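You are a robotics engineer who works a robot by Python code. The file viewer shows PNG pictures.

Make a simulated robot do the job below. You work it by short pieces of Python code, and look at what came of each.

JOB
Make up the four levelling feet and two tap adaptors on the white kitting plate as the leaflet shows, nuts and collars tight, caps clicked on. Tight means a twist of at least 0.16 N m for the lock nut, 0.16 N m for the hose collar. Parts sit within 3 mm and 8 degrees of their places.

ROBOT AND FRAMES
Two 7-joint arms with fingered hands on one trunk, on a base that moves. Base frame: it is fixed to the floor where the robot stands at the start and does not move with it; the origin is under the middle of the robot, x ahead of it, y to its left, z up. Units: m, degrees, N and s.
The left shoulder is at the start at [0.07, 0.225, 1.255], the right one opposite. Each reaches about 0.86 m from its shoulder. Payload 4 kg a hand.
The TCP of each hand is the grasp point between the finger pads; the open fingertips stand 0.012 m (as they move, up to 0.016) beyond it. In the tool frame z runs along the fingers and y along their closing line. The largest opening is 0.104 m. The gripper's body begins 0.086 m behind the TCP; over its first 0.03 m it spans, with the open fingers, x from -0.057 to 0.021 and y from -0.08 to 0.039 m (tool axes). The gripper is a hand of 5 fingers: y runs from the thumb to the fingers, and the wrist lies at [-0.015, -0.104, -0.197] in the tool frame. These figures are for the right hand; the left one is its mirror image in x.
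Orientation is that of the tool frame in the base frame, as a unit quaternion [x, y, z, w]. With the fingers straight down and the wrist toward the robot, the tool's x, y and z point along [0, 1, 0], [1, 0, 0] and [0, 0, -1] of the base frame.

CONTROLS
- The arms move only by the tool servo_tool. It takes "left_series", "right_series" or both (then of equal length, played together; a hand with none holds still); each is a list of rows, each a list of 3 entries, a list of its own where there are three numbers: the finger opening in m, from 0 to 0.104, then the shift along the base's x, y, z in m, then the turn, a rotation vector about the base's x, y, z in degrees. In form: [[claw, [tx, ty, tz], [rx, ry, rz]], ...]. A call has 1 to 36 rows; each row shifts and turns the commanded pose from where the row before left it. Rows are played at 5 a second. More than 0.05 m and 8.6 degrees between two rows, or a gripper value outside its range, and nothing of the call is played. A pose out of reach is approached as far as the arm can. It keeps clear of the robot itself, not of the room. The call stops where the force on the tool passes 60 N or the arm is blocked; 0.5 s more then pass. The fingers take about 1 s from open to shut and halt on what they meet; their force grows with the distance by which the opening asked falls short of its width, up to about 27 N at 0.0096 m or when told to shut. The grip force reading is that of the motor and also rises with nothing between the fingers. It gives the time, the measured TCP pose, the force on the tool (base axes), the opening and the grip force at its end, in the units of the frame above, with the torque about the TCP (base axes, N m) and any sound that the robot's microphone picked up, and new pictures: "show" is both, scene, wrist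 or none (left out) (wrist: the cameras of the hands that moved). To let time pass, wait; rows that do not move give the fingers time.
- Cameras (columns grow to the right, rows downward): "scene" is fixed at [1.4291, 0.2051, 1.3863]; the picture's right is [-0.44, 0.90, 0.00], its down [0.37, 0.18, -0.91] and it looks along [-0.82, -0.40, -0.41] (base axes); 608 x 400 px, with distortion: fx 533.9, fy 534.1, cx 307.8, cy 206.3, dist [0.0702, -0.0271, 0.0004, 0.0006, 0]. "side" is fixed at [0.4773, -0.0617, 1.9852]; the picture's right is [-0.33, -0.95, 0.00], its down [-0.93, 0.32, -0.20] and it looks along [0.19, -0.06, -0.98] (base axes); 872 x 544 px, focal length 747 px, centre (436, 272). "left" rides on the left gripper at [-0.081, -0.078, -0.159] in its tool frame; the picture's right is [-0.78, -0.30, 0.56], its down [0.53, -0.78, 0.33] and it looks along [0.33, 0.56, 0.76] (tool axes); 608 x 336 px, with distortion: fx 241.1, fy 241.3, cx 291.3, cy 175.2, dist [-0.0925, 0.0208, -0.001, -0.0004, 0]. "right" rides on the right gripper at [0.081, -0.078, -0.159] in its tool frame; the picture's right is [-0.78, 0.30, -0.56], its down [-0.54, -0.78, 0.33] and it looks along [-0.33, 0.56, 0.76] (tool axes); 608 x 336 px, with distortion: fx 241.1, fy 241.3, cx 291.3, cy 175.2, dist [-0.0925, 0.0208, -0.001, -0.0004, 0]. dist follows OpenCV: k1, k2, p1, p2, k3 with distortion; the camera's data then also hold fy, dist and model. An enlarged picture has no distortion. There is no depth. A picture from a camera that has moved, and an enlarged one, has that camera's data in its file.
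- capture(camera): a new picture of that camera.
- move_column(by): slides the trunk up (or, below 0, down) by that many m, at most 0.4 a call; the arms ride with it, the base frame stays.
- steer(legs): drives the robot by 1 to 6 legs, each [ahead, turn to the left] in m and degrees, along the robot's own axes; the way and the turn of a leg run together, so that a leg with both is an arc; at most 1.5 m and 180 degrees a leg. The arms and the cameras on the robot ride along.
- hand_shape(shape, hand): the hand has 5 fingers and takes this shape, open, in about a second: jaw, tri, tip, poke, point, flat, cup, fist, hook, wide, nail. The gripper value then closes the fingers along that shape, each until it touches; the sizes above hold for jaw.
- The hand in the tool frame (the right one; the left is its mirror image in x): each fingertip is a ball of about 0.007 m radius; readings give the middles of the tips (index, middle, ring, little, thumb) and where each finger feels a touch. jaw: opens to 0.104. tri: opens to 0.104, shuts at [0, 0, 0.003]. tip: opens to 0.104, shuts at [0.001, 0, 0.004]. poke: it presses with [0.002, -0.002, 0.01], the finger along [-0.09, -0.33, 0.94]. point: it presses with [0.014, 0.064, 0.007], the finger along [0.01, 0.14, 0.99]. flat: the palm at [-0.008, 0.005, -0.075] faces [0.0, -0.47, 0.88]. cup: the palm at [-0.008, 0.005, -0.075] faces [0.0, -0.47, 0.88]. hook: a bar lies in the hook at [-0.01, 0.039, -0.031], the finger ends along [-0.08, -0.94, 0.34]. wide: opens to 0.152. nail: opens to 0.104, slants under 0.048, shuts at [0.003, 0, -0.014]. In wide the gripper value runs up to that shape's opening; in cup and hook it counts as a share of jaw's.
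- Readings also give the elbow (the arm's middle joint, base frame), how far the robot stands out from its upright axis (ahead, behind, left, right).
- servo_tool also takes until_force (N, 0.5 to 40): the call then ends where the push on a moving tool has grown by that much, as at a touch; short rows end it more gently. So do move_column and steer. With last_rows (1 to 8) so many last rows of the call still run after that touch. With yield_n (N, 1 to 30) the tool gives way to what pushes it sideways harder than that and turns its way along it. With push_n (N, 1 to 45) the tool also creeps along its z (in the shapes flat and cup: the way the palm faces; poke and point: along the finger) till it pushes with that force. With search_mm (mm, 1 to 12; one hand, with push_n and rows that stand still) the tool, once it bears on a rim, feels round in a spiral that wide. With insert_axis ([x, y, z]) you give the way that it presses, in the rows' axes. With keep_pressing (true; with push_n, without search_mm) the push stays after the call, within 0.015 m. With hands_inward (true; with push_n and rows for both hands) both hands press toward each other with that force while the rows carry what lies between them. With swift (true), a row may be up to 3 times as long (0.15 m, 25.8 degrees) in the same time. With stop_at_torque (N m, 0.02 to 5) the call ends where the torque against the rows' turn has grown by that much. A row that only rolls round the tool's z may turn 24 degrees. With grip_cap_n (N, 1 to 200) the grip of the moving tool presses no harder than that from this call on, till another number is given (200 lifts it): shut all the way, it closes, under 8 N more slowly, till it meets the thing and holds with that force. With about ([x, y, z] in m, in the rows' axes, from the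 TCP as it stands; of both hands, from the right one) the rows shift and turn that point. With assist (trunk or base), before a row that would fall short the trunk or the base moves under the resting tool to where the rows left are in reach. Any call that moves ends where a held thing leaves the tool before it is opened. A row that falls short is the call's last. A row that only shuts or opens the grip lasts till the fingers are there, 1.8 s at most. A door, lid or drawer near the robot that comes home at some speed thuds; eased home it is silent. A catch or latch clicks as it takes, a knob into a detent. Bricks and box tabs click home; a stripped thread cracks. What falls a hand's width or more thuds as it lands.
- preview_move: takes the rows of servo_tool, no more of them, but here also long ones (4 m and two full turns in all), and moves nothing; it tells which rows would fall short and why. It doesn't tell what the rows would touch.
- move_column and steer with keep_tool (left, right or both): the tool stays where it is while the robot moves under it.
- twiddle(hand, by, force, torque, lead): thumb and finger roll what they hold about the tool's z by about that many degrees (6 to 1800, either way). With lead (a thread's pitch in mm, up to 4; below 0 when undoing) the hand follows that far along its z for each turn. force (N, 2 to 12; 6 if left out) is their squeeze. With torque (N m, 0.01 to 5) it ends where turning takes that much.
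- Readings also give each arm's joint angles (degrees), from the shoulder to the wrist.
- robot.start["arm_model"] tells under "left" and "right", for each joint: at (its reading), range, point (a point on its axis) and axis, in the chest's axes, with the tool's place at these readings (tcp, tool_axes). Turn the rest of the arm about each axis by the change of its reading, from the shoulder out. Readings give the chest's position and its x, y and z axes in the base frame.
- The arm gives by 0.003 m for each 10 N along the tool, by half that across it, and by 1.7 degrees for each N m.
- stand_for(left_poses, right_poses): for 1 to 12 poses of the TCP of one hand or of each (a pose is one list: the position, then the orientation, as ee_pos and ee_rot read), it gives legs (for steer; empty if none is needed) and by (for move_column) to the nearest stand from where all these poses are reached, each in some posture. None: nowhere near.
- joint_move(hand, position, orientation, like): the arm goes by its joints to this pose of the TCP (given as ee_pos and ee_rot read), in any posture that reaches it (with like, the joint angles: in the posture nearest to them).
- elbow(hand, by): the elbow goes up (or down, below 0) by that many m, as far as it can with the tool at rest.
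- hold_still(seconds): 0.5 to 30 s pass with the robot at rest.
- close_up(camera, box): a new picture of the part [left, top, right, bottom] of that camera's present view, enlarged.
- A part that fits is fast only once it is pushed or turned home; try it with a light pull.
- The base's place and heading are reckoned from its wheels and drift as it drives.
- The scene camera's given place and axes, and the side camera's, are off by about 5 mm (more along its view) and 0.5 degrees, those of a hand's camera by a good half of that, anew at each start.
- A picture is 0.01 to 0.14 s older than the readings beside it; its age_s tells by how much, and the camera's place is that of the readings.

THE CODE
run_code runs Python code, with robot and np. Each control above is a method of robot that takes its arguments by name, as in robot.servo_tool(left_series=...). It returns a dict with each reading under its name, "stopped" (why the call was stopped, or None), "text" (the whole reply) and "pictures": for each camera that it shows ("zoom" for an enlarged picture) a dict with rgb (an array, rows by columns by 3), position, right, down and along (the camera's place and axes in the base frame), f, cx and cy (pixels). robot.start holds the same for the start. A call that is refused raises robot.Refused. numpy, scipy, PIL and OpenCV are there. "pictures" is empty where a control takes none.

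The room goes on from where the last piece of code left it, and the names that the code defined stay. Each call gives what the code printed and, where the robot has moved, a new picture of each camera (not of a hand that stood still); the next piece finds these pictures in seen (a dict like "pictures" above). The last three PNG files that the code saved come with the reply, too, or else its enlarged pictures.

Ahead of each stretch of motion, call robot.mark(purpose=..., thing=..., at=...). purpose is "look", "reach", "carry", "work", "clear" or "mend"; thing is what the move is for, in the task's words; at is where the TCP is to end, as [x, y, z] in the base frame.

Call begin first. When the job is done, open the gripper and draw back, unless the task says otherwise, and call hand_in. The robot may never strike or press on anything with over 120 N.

Request:
begin()

```text
The code runs in /workdir/runs/start0.
clock: 0.0
left_ee_pos: [0.4314, 0.0761, 1.1374]
left_ee_rot: [0.706, 0.708, 0.002, 0.0]
left_ft_force: [-0.3, -0.2, -0.9]
left_moment: [-0.02, 0.01, -0.01]
left_grip_width: 0.1038
left_finger_force: 0.0
left_shape: jaw
left_fingertips: [[-0.0071, 0.0575, 0.0032], [0.011, 0.0597, 0.0034], [0.0283, 0.0601, 0.0001], [0.0437, 0.0584, -0.019], [-0.0004, -0.0595, 0.0024]]
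left_joint angles: [100.2, 41.4, -83.8, 134.2, 67.2, -94.5, 91.3]
left_elbow: [0.3278, 0.4286, 1.3039]
right_ee_pos: [0.364, -0.3558, 1.2021]
right_ee_rot: [0.716, 0.697, 0.001, -0.018]
right_ft_force: [-0.4, -0.4, -0.3]
right_moment: [0.02, 0.02, 0.03]
right_grip_width: 0.1037
right_finger_force: 0.0
right_shape: jaw
right_fingertips: [[0.0065, 0.0582, 0.003], [-0.0112, 0.0592, 0.0028], [-0.0283, 0.0596, -0.0002], [-0.0429, 0.0571, -0.0191], [0.0, -0.0588, 0.0031]]
right_joint angles: [35.4, 85.4, 4.9, 136.9, -90.3, 97.1, -131.9]
right_elbow: [0.1001, -0.5533, 1.2453]
trunk travel left (down, up): [-0.75, 0.19]
robot x, y, heading: [-0.0, 0.0011, 0.1]
stands out: [0.507, 0.27, 0.466, 0.653]
chest position: [0.0011, -0.0282, 1.2562]
chest axes: [[1.0, 0.0, 0.0], [0.0, 0.9998, 0.0217], [0.0, -0.0217, 0.9998]]
at 0 s; pictures: scene, right, left, side
```

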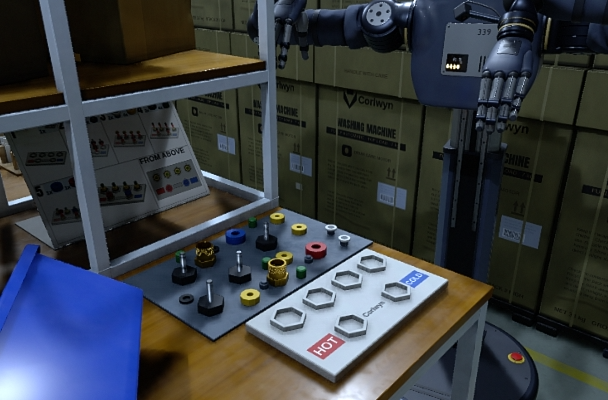

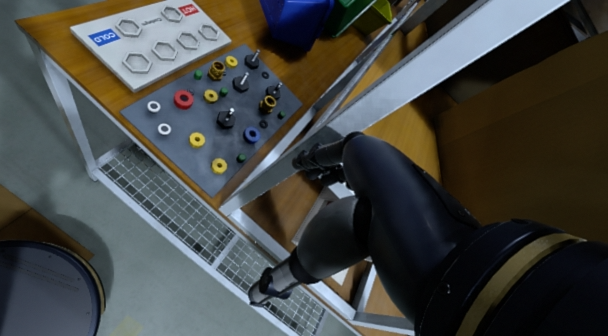

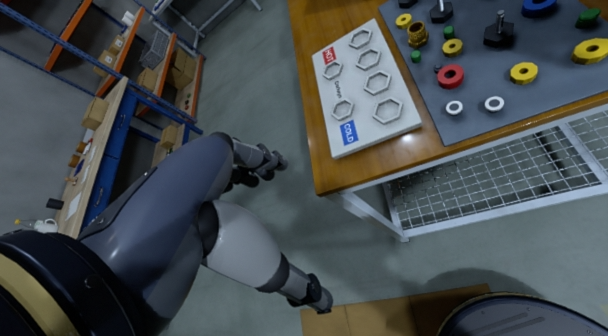

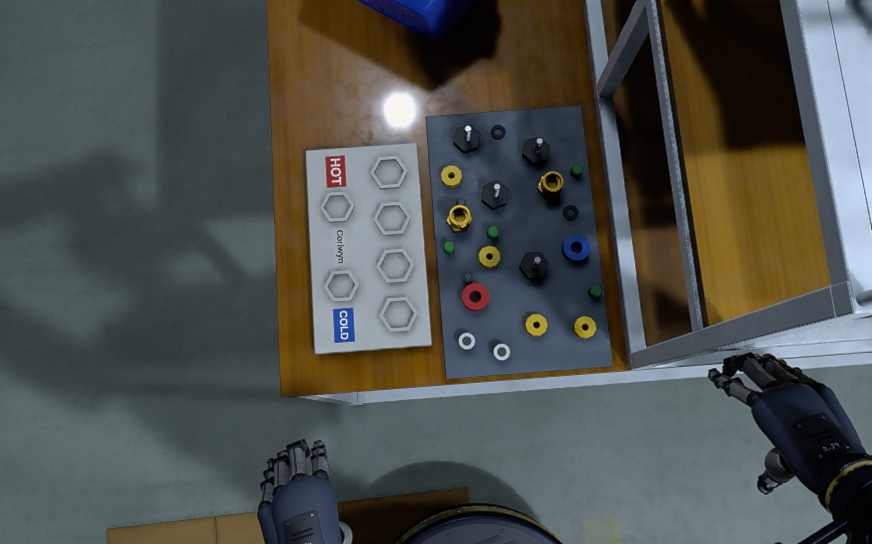

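```python
from PIL import Image
print(robot.start.keys())
print(robot.start['pictures'].keys())
r=robot.close_up(camera='scene',box=[20,90,220,250])
Image.fromarray(r['pictures']['zoom']['rgb']).save('a.png')
print(r['pictures']['zoom']['rgb'].shape)
r=robot.close_up(camera='scene',box=[140,200,380,345])
Image.fromarray(r['pictures']['zoom']['rgb']).save('b.png')
r=robot.close_up(camera='side',box=[290,95,630,390])
Image.fromarray(r['pictures']['zoom']['rgb']).save('c.png')
print(r['pictures']['zoom']['rgb'].shape, {k:v for k,v in r['pictures']['zoom'].items() if k!='rgb'})
```

```text
dict_keys(['stopped', 'text', 'clock', 'left_ee_pos', 'left_ee_rot', 'left_ft_force', 'left_moment', 'left_grip_width', 'left_finger_force', 'left_shape', 'left_fingertips', 'left_joint angles', 'left_elbow', 'right_ee_pos', 'right_ee_rot', 'right_ft_force', 'right_moment', 'right_grip_width', 'right_finger_force', 'right_shape', 'right_fingertips', 'right_joint angles', 'right_elbow', 'trunk travel left (down, up)', 'robot x, y, heading', 'stands out', 'chest position', 'chest axes', 'pictures', 'arm_model'])
dict_keys(['scene', 'right', 'left', 'side'])
(397, 608, 3)
(544, 872, 3) {'position': array([ 0.4773, -0.0617,  1.9852]), 'right': array([-0.3257, -0.9455,  0.    ]), 'down': array([-0.9271,  0.3194, -0.1961]), 'along': array([ 0.1854, -0.0639, -0.9806]), 'f': 1378.1, 'cx': 391.7, 'cy': 326.4, 'age_s': 0.033}
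at 0 s; pictures: a.png, b.png, c.png
```

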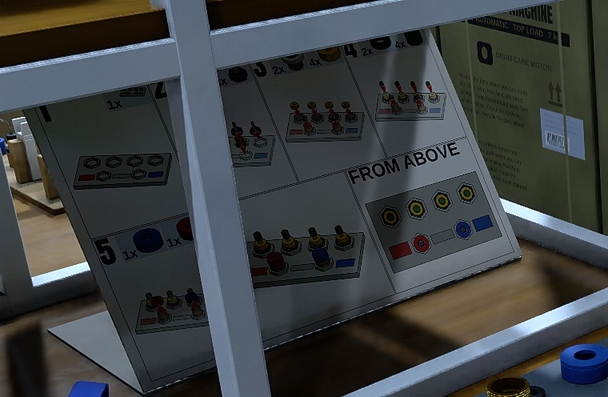

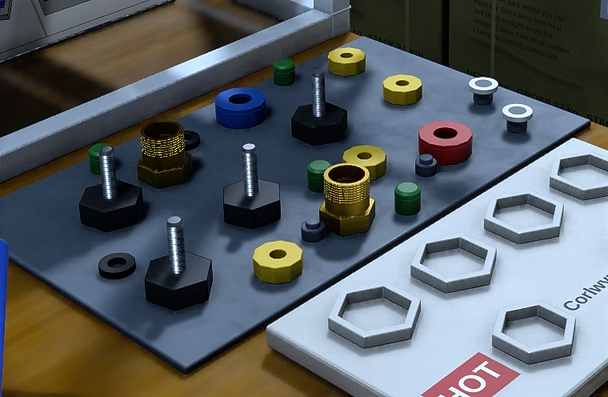

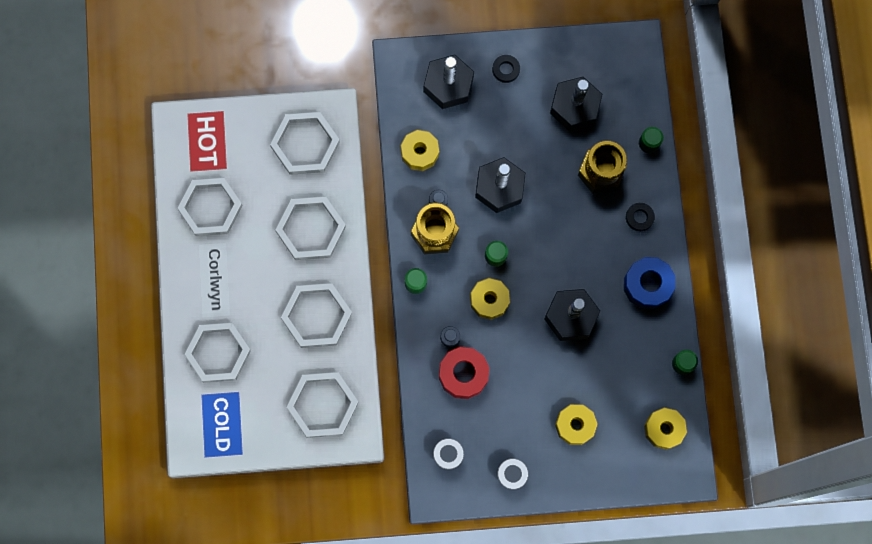

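```python
def cu(cam,box,name,gain=1.0,scale=1,gam=1.0):
    r=robot.close_up(camera=cam,box=box); p=r['pictures']['zoom']
    im=(255*np.clip(p['rgb']/255.*gain,0,1)**gam).astype(np.uint8)
    I=Image.fromarray(im)
    if scale!=1: I=I.resize((int(I.width*scale),int(I.height*scale)),Image.LANCZOS)
    if name: I.save(name)
    return p
cu('scene',[90,95,190,160],'a.png',2.5,2);
cu('scene',[110,135,210,205],'b.png',2.5,2);
cu('scene',[25,110,145,240],'c.png',2.5,2);
```

```text
at 0 s; pictures: a.png, b.png, c.png
```

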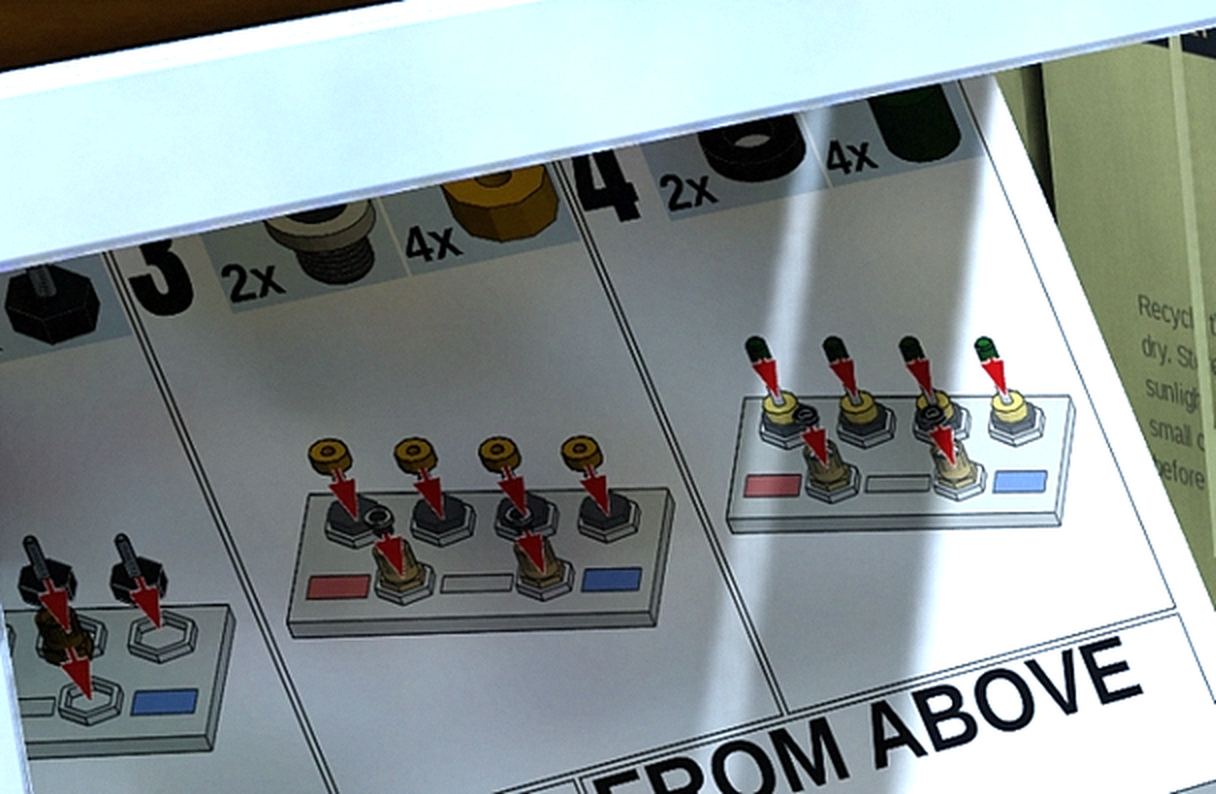

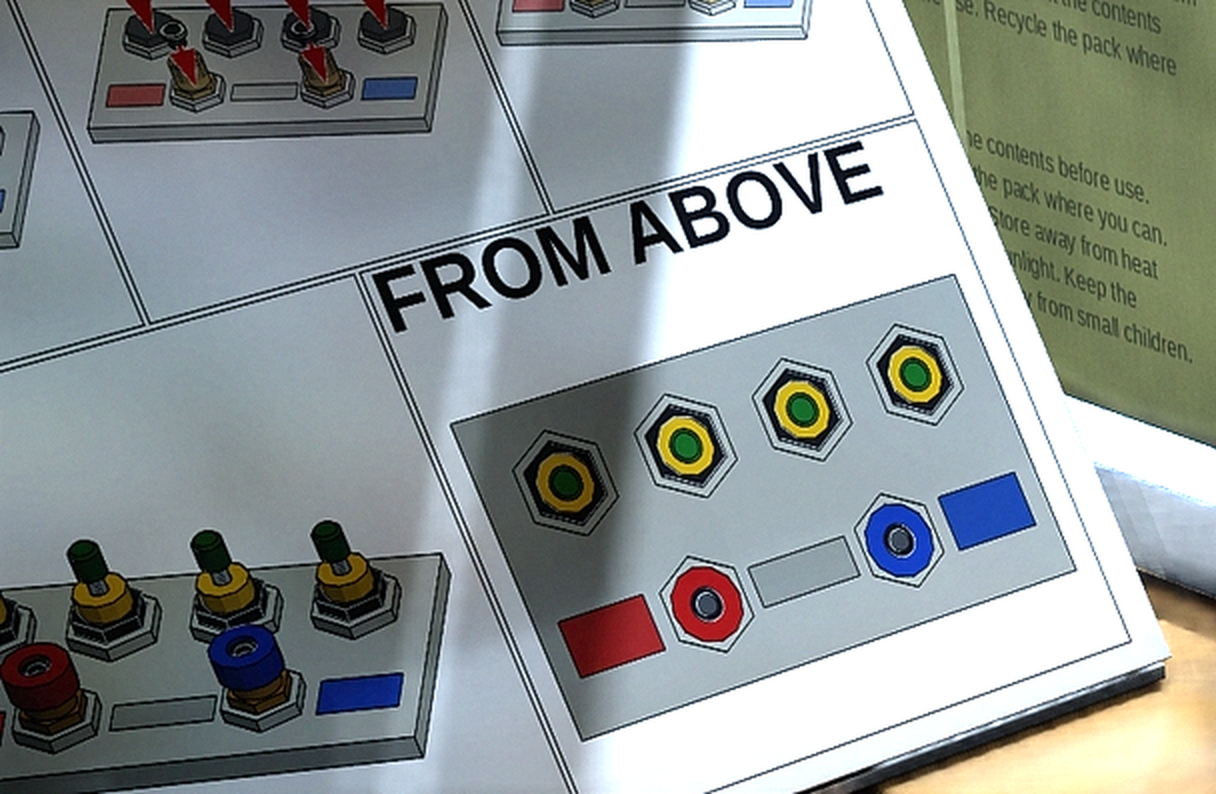

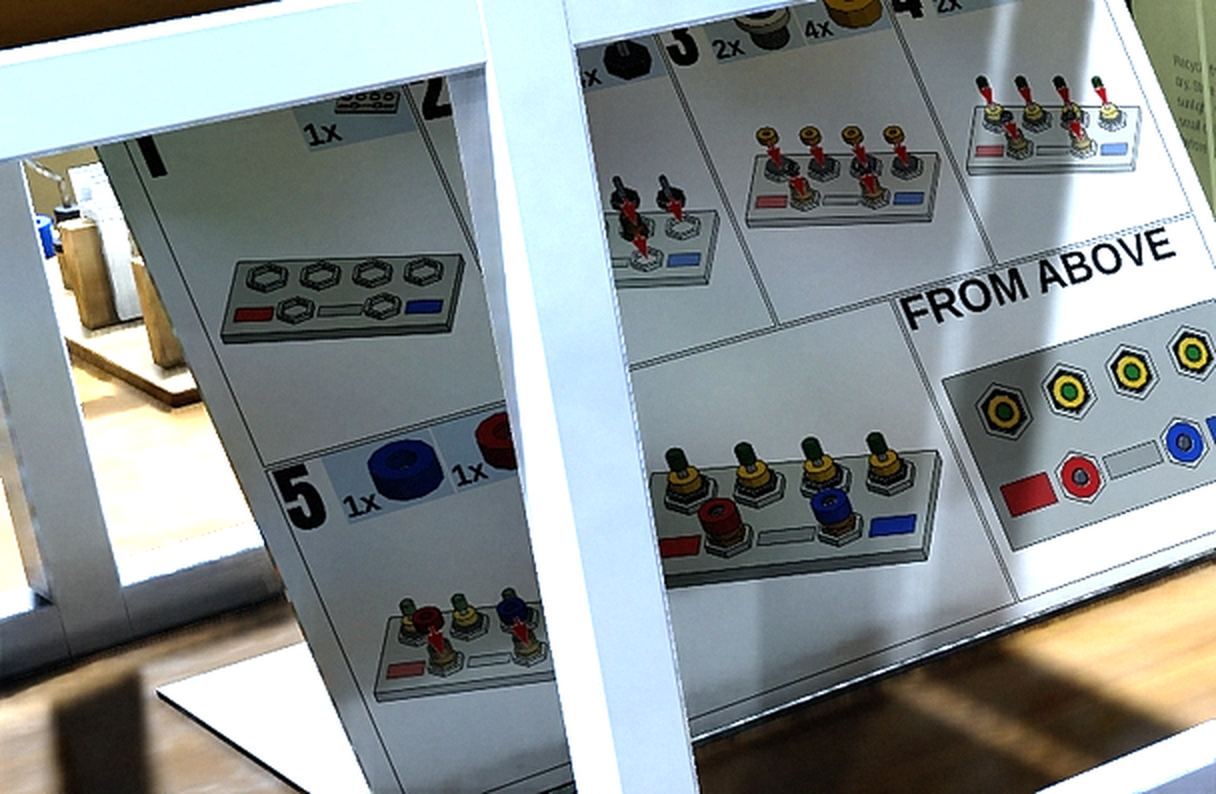

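```python
cu('scene',[160,240,260,320],'a.png',1.6,2);
cu('scene',[225,235,325,310],'b.png',1.6,2);
cu('scene',[255,205,355,275],'c.png',1.6,2);
```

```text
at 0 s; pictures: a.png, b.png, c.png
```

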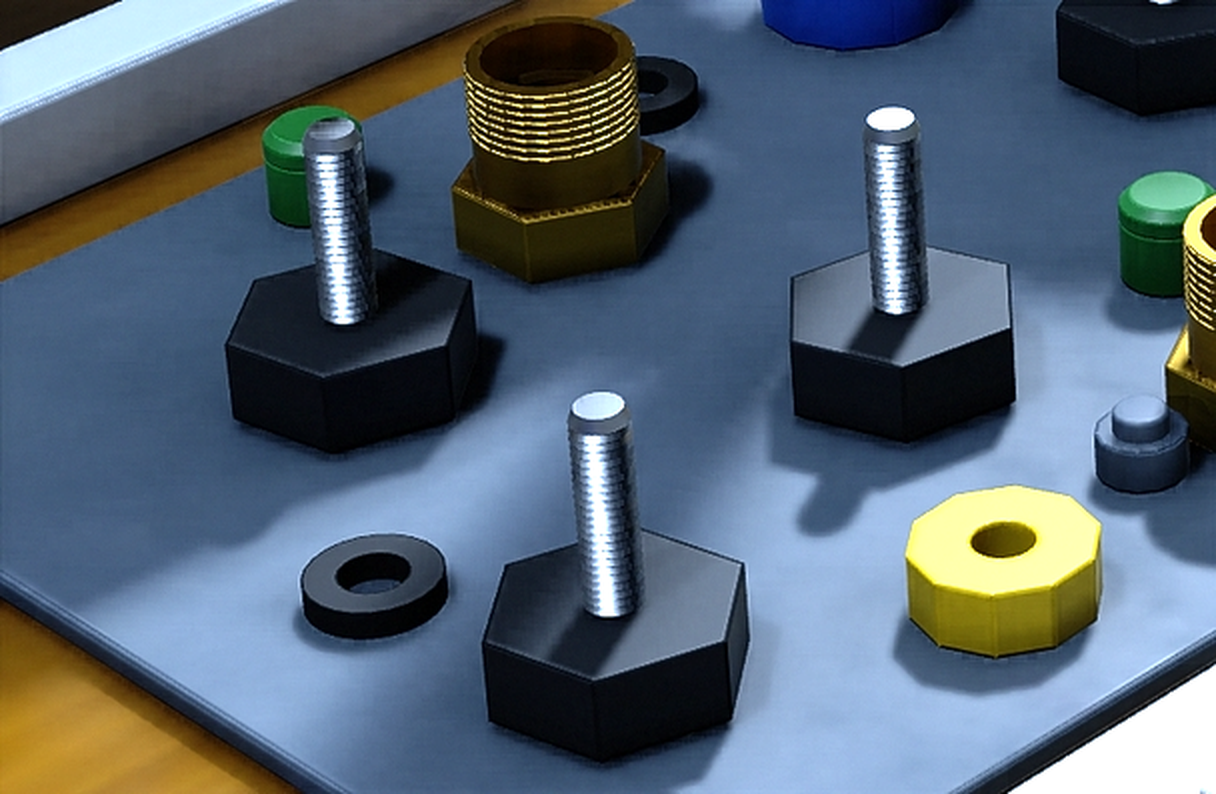

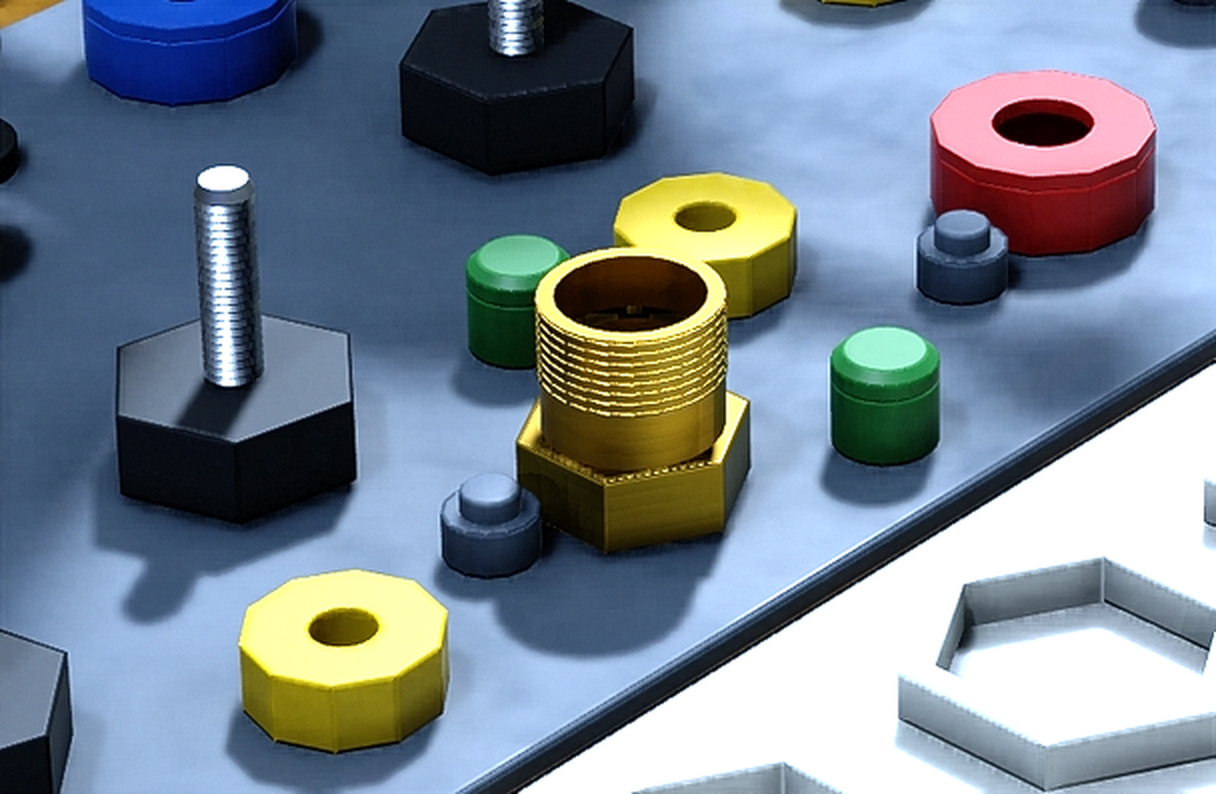

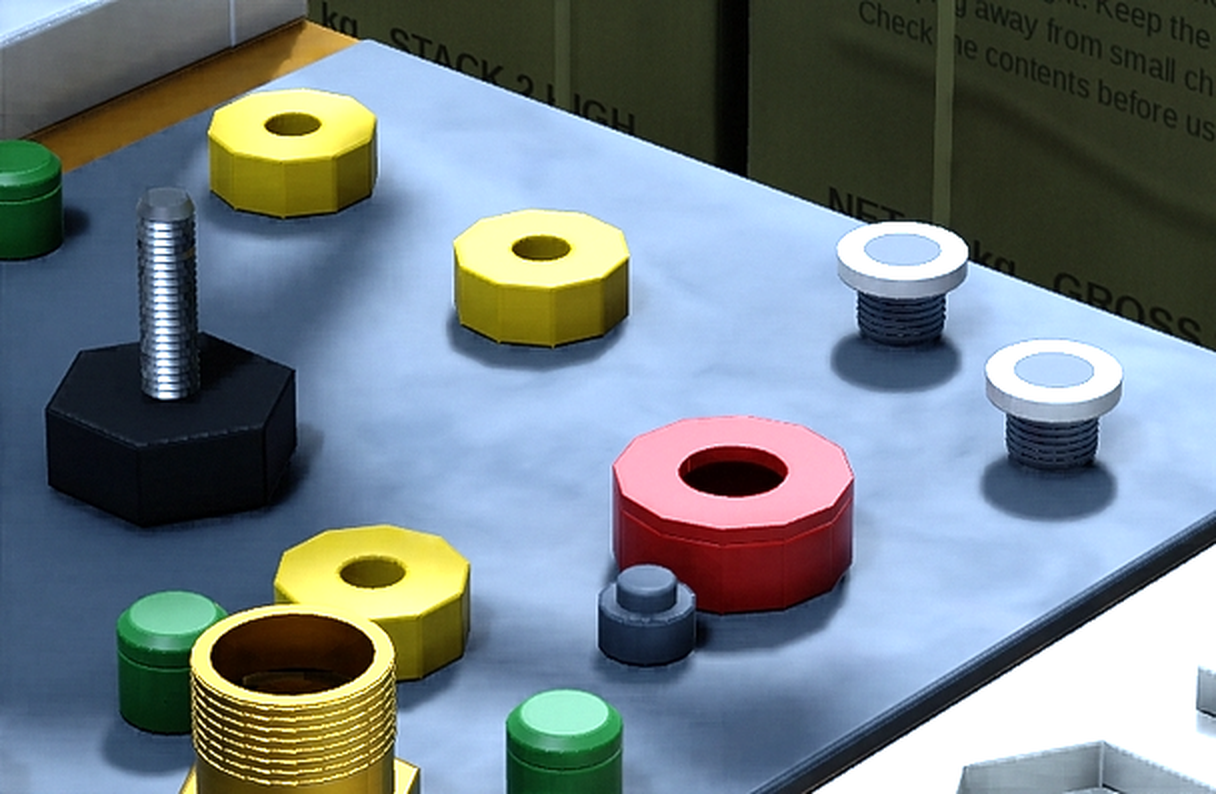

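```python
cu('side',[430,115,600,230],'a.png',1.4,1.5);
cu('side',[430,195,610,305],'b.png',1.4,1.5);
cu('side',[435,270,610,375],'c.png',1.4,1.5);
```

```text
at 0 s; pictures: a.png, b.png, c.png
```

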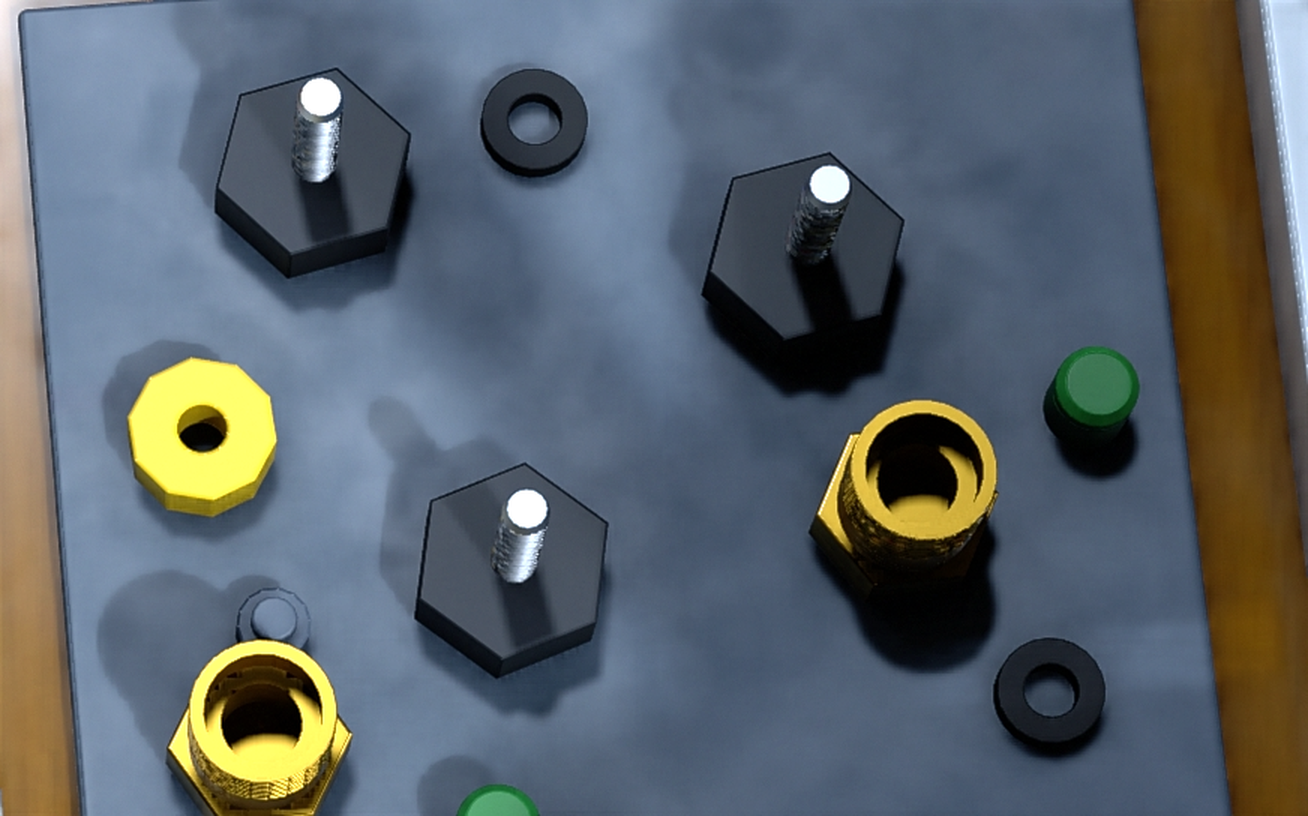

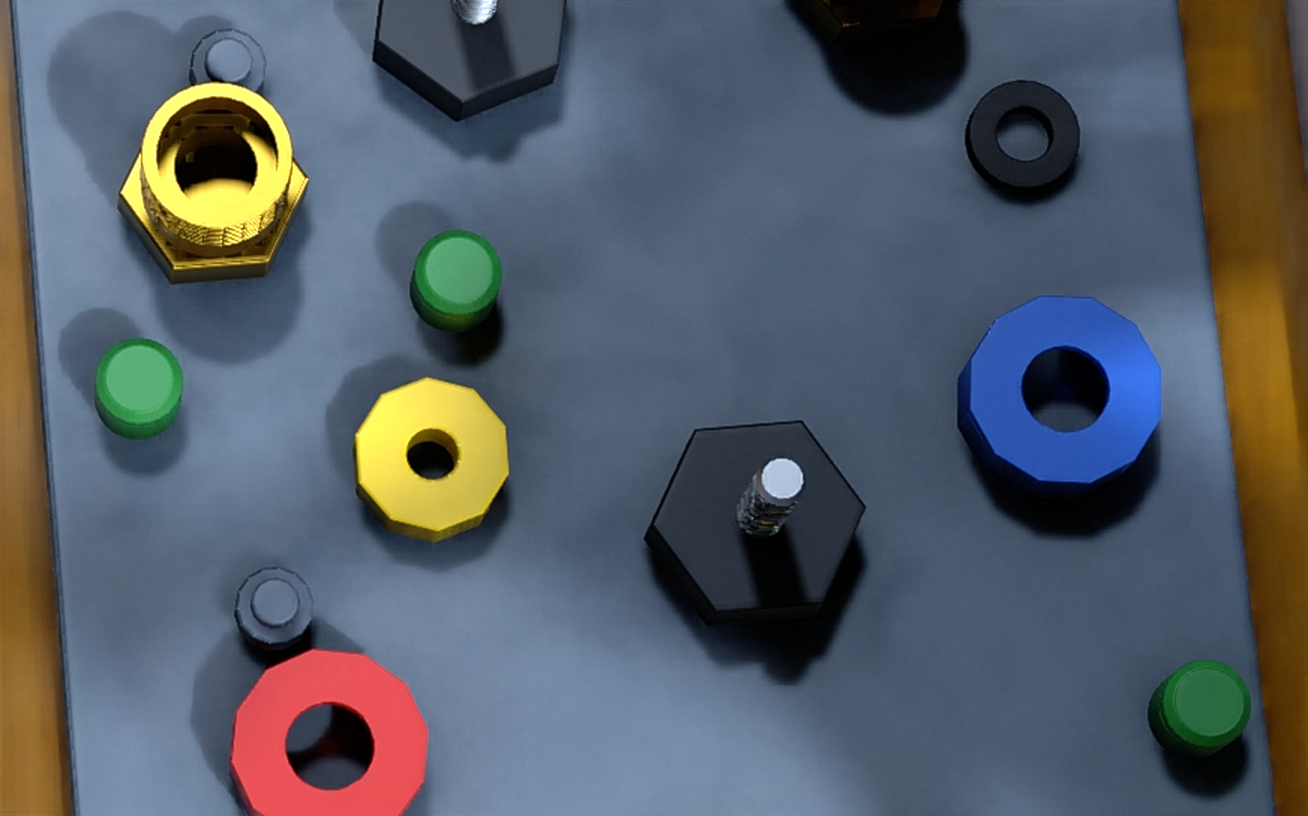

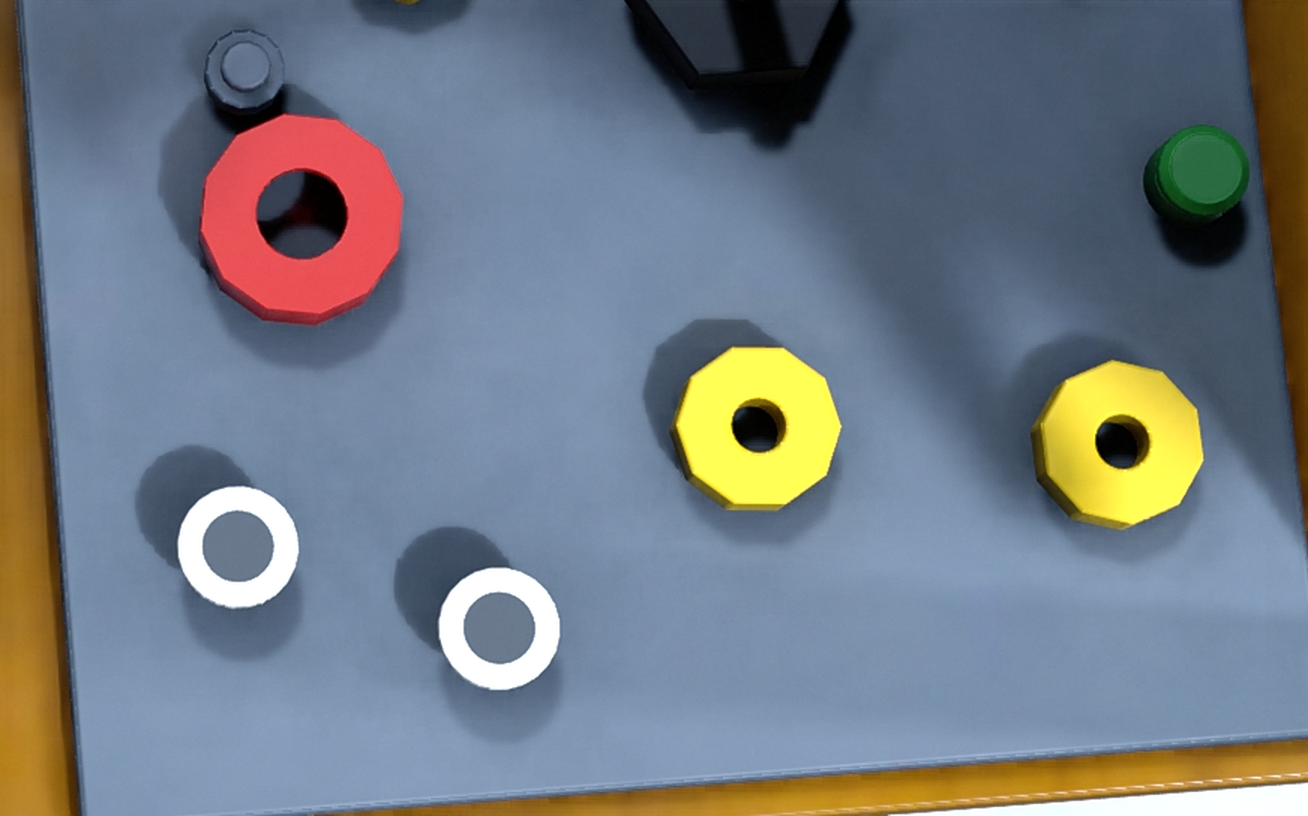

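```python
import cv2, pickle, os
from scipy.spatial.transform import Rotation as Rot
from scipy.optimize import least_squares
np.set_printoptions(precision=4,suppress=True,linewidth=150)
def camR(p): return np.array([p['right'],p['down'],p['along']],float)
def proj(p,X):
    X=np.asarray(X,float); c=(X-np.array(p['position']))@camR(p).T
    x=c[...,0]/c[...,2]; y=c[...,1]/c[...,2]
    if p.get('dist') is not None:
        k1,k2,p1,p2,k3=p['dist']; r2=x*x+y*y; rad=1+k1*r2+k2*r2**2+k3*r2**3
        x,y=x*rad+2*p1*x*y+p2*(r2+2*x*x), y*rad+p1*(r2+2*y*y)+2*p2*x*y
    return np.stack([p['f']*x+p['cx'],p.get('fy',p['f'])*y+p['cy']],-1)
def ray(p,uv):
    uv=np.asarray(uv,float)
    if p.get('dist') is not None:
        K=np.array([[p['f'],0,p['cx']],[0,p.get('fy',p['f']),p['cy']],[0,0,1]])
        xy=cv2.undistortPoints(uv.reshape(-1,1,2),K,np.array(p['dist'],float)).reshape(uv.shape)
    else: xy=(uv-[p['cx'],p['cy']])/p['f']
    d=np.concatenate([xy,np.ones(xy.shape[:-1]+(1,))],-1)@camR(p)
    return d/np.linalg.norm(d,axis=-1,keepdims=True)
def onz(p,uv,z):
    d=ray(p,uv); o=np.array(p['position']); t=(z-o[2])/d[...,2]
    return o+d*t[...,None]
def tri(obs):
    A=np.zeros((3,3));b=np.zeros(3)
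    for p,uv in obs:
        d=ray(p,uv); M=np.eye(3)-np.outer(d,d); A+=M; b+=M@np.array(p['position'])
    X=np.linalg.solve(A,b)
    return X,[np.linalg.norm(np.cross(X-np.array(p['position']),ray(p,uv))) for p,uv in obs]
S=robot.start['pictures']
for k,p in S.items(): print(k,{a:b for a,b in p.items() if a!='rgb'})
print(tri([(S['scene'],(331,227)),(S['side'],(502,352)),(S['left'],(494,103)),(S['right'],(164,129))]))
print(tri([(S['scene'],(344,237.5)),(S['side'],(467,341)),(S['left'],(454,107)),(S['right'],(153,106))]))
print(tri([(S['scene'],(213,340)),(S['side'],(426,117))]))
print(tri([(S['scene'],(279,208.5)),(S['side'],(612,366)),(S['right'],(213,197))]))
print(robot.start['arm_model'])
print(robot.start['text'])
```

```text
scene {'position': array([1.4291, 0.2051, 1.3863]), 'right': array([-0.4419,  0.8971,  0.    ]), 'down': array([ 0.3671,  0.1808, -0.9124]), 'along': array([-0.8185, -0.4032, -0.4092]), 'f': 533.9, 'cx': 307.8, 'cy': 206.3, 'fy': 534.1, 'dist': array([ 0.0702, -0.0271,  0.0004,  0.0006,  0.    ]), 'model': 'radial', 'age_s': 0.035}
right {'position': array([ 0.2933, -0.2768,  1.3636]), 'right': array([ 0.2866, -0.7985,  0.5295]), 'down': array([-0.7983, -0.5045, -0.3289]), 'along': array([ 0.5297, -0.3284, -0.782 ]), 'f': 241.1, 'cx': 291.3, 'cy': 175.2, 'fy': 241.3, 'dist': array([-0.0925,  0.0208, -0.001 , -0.0004,  0.    ]), 'model': 'radial', 'age_s': 0.03}
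left {'position': array([ 0.3527, -0.0041,  1.2968]), 'right': array([-0.2931, -0.774 , -0.5613]), 'down': array([-0.7763,  0.5353, -0.3328]), 'along': array([ 0.558 ,  0.3383, -0.7577]), 'f': 241.1, 'cx': 291.3, 'cy': 175.2, 'fy': 241.3, 'dist': array([-0.0925,  0.0208, -0.001 , -0.0004,  0.    ]), 'model': 'radial', 'age_s': 0.042}
side {'position': array([ 0.4773, -0.0617,  1.9852]), 'right': array([-0.3257, -0.9455,  0.    ]), 'down': array([-0.9271,  0.3194, -0.1961]), 'along': array([ 0.1854, -0.0639, -0.9806]), 'f': 747.3, 'cx': 436.0, 'cy': 272.0, 'age_s': 0.033}
(array([ 0.5371, -0.1834,  0.9042]), [np.float64(0.001409020128546691), np.float64(0.0021682293561766848), np.float64(0.001006319089318292), np.float64(0.000931263815533238)])
(array([ 0.5687, -0.1408,  0.9044]), [np.float64(0.00081762417794553), np.float64(0.002067644080475997), np.float64(0.0005638875623611449), np.float64(0.0011995522845443668)])
(array([ 0.9224, -0.1984,  0.8898]), [np.float64(0.00026566515734325415), np.float64(0.00026566515734340604)])
(array([ 0.4699, -0.3337,  0.8868]), [np.float64(0.005715103681092293), np.float64(0.0030131351698297914), np.float64(0.0027062298833488907)])
{'left': {'at': [100.21, 41.41, -83.77, 134.15, 67.23, -94.55, 91.26], 'range': [[-66.0, 170.0], [-23.0, 147.0], [-147.0, 147.0], [2.0, 144.0], [-164.0, 164.0], [-115.0, 115.0], [-172.0, 172.0]], 'point': [[0.07, 0.1821, -0.0061], [0.07, 0.2521, -0.0076], [0.1431, 0.3179, 0.0042], [0.3261, 0.4565, 0.0363], [0.3391, 0.3571, 0.0502], [0.3257, 0.1476, 0.069], [0.359, 0.1459, 0.0253]], 'axis': [[0.0, -0.9998, 0.0217], [-0.1774, 0.0214, 0.9839], [-0.7381, -0.6642, -0.1186], [0.2469, -0.1023, -0.9636], [0.0636, 0.994, -0.0892], [-0.796, -0.0034, -0.6053], [-0.6051, 0.0303, 0.7955]], 'slides': [False, False, False, False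, False, False, False], 'tcp': [0.431, 0.125, -0.127], 'tool_axes': [[-0.0018, 0.9992, -0.0395], [1.0, 0.002, 0.0041], [0.0042, -0.0395, -0.9992]]}, 'right': {'at': [35.42, 85.37, 4.9, 136.88, -90.29, 97.06, -131.92], 'range': [[-66.0, 170.0], [-23.0, 147.0], [-147.0, 147.0], [2.0, 144.0], [-164.0, 164.0], [-115.0, 115.0], [-172.0, 172.0]], 'point': [[0.07, -0.1278, 0.0007], [0.07, -0.1978, 0.0022], [0.0746, -0.2966, -0.0022], [0.1007, -0.5269, 0.0006], [0.1608, -0.4677, 0.0565], [0.2634, -0.3131, 0.1564], [0.2955, -0.3148, 0.1118]], 'axis': [[0.0, -0.9998, 0.0217], [-0.8149, -0.0126, -0.5795], [0.0467, -0.9979, -0.0441], [-0.6452, -0.0638, 0.7613], [0.4871, 0.7333, 0.4743], [-0.5853, 0.6772, -0.4459], [0.5834, -0.0303, -0.8117]], 'slides': [False, False, False, False, False, False, False], 'tcp': [0.3638, -0.3044, -0.0433], 'tool_axes': [[0.028, 0.9995, -0.0172], [0.9994, -0.0283, -0.0222], [-0.0226, -0.0165, -0.9996]]}}
clock: 0.0
left_ee_pos: [0.4314, 0.0761, 1.1374]
left_ee_rot: [0.706, 0.708, 0.002, 0.0]
left_ft_force: [-0.3, -0.2, -0.9]
left_moment: [-0.02, 0.01, -0.01]
left_grip_width: 0.1038
left_finger_force: 0.0
left_shape: jaw
left_fingertips: [[-0.0071, 0.0575, 0.0032], [0.011, 0.0597, 0.0034], [0.0283, 0.0601, 0.0001], [0.0437, 0.0584, -0.019], [-0.0004, -0.0595, 0.0024]]
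left_joint angles: [100.2, 41.4, -83.8, 134.2, 67.2, -94.5, 91.3]
left_elbow: [0.3278, 0.4286, 1.3039]
right_ee_pos: [0.364, -0.3558, 1.2021]
right_ee_rot: [0.716, 0.697, 0.001, -0.018]
right_ft_force: [-0.4, -0.4, -0.3]
right_moment: [0.02, 0.02, 0.03]
right_grip_width: 0.1037
right_finger_force: 0.0
right_shape: jaw
right_fingertips: [[0.0065, 0.0582, 0.003], [-0.0112, 0.0592, 0.0028], [-0.0283, 0.0596, -0.0002], [-0.0429, 0.0571, -0.0191], [0.0, -0.0588, 0.0031]]
right_joint angles: [35.4, 85.4, 4.9, 136.9, -90.3, 97.1, -131.9]
right_elbow: [0.1001, -0.5533, 1.2453]
trunk travel left (down, up): [-0.75, 0.19]
robot x, y, heading: [-0.0, 0.0011, 0.1]
stands out: [0.507, 0.27, 0.466, 0.653]
chest position: [0.0011, -0.0282, 1.2562]
chest axes: [[1.0, 0.0, 0.0], [0.0, 0.9998, 0.0217], [0.0, -0.0217, 0.9998]]
at 0 s; pictures: none, as the robot has not moved
```

```python
def mosaic(cam,box,z=6):
    # returns a pinhole picture stitched from enlarged tiles
    base=robot.capture(camera=cam)['pictures'][cam]
    H,W=base['rgb'].shape[:2]
    tw,th=W/z,H/z
    tiles=[]
    nx=max(1,int(np.ceil((box[2]-box[0]-tw)/(tw*0.85)))+1); ny=max(1,int(np.ceil((box[3]-box[1]-th)/(th*0.85)))+1)
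    for y in np.linspace(box[1],max(box[1],box[3]-th),ny):
        for x in np.linspace(box[0],max(box[0],box[2]-tw),nx):
            x=min(max(0,x),W-tw); yy=min(max(0,y),H-th)
            tiles.append(robot.close_up(camera=cam,box=[float(x),float(yy),float(x+tw),float(yy+th)])['pictures']['zoom'])
    f=base['f']*z
    lo=np.min([[(0-t['cx'])/t['f'],(0-t['cy'])/t['f']] for t in tiles],0); hi=np.max([[(W-t['cx'])/t['f'],(H-t['cy'])/t['f']] for t in tiles],0)
    cx,cy=-lo*f; w,h=np.ceil((hi-lo)*f).astype(int)
    acc=np.zeros((h,w,3),np.float32); wt=np.zeros((h,w),np.float32)
    for t in tiles:
        th_,tw_=t['rgb'].shape[:2]
        win=np.outer(np.minimum(np.arange(th_),np.arange(th_)[::-1]).clip(0,40),np.minimum(np.arange(tw_),np.arange(tw_)[::-1]).clip(0,40)).astype(np.float32)
        s=f/t['f']; M=np.array([[s,0,cx-s*t['cx']],[0,s,cy-s*t['cy']]])
        ww=cv2.warpAffine(win,M,(w,h))
        acc+=cv2.warpAffine(t['rgb'].astype(np.float32),M,(w,h))*ww[...,None]; wt+=ww
    im=(acc/np.maximum(wt,1e-6)[...,None]).clip(0,255).astype(np.uint8)
    t=tiles[0]
    return dict(rgb=im,position=t['position'],right=t['right'],down=t['down'],along=t['along'],f=f,cx=cx,cy=cy,ntiles=len(tiles),tinfo=[(t['f'],t['cx'],t['cy'],tuple(t['along'])) for t in tiles])
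import time
t0=time.time()
M0={}
M0['side']=mosaic('side',[295,95,625,390]); print(time.time()-t0)
M0['scene']=mosaic('scene',[125,200,455,390])
M0['left']=mosaic('left',[300,0,608,165])
M0['right']=mosaic('right',[60,0,310,200])
for k,m in M0.items():
    print(k,m['rgb'].shape,m['ntiles'],m['tinfo'][:3]); Image.fromarray(m['rgb']).save('m_'+k+'.png')
pickle.dump(M0,open('M0.pkl','wb'))
print(time.time()-t0)
```

```text
19.86524796485901
side (1770, 1981, 3) 12 [(4482.2, 845.9, 1061.6, (np.float64(0.1854), np.float64(-0.0639), np.float64(-0.9806))), (4481.8, 292.1, 1061.5, (np.float64(0.1854), np.float64(-0.0639), np.float64(-0.9806))), (4482.2, -261.8, 1061.6, (np.float64(0.1854), np.float64(-0.0639), np.float64(-0.9806)))]
scene (1135, 1977, 3) 16 [(3187.7, 1088.6, 37.3, (np.float64(-0.8185), np.float64(-0.4032), np.float64(-0.4092))), (3179.8, 636.1, 37.3, (np.float64(-0.8185), np.float64(-0.4032), np.float64(-0.4092))), (3183.7, 183.0, 37.3, (np.float64(-0.8185), np.float64(-0.4032), np.float64(-0.4092)))]
left (1120, 2099, 3) 16 [(1241.0, -20.9, 959.1, (np.float64(0.558), np.float64(0.3383), np.float64(-0.7577))), (1182.6, -371.6, 935.2, (np.float64(0.558), np.float64(0.3383), np.float64(-0.7577))), (1171.2, -741.9, 943.1, (np.float64(0.558), np.float64(0.3383), np.float64(-0.7577)))]
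right (1336, 1695, 3) 15 [(1171.2, 1255.7, 938.5, (np.float64(0.5297), np.float64(-0.3284), np.float64(-0.782))), (1200.9, 868.4, 941.2, (np.float64(0.5297), np.float64(-0.3284), np.float64(-0.782))), (1270.6, 481.9, 974.1, (np.float64(0.5297), np.float64(-0.3284), np.float64(-0.782)))]
74.31767725944519
at 0 s; pictures: m_side.png, m_scene.png, m_right.png
```

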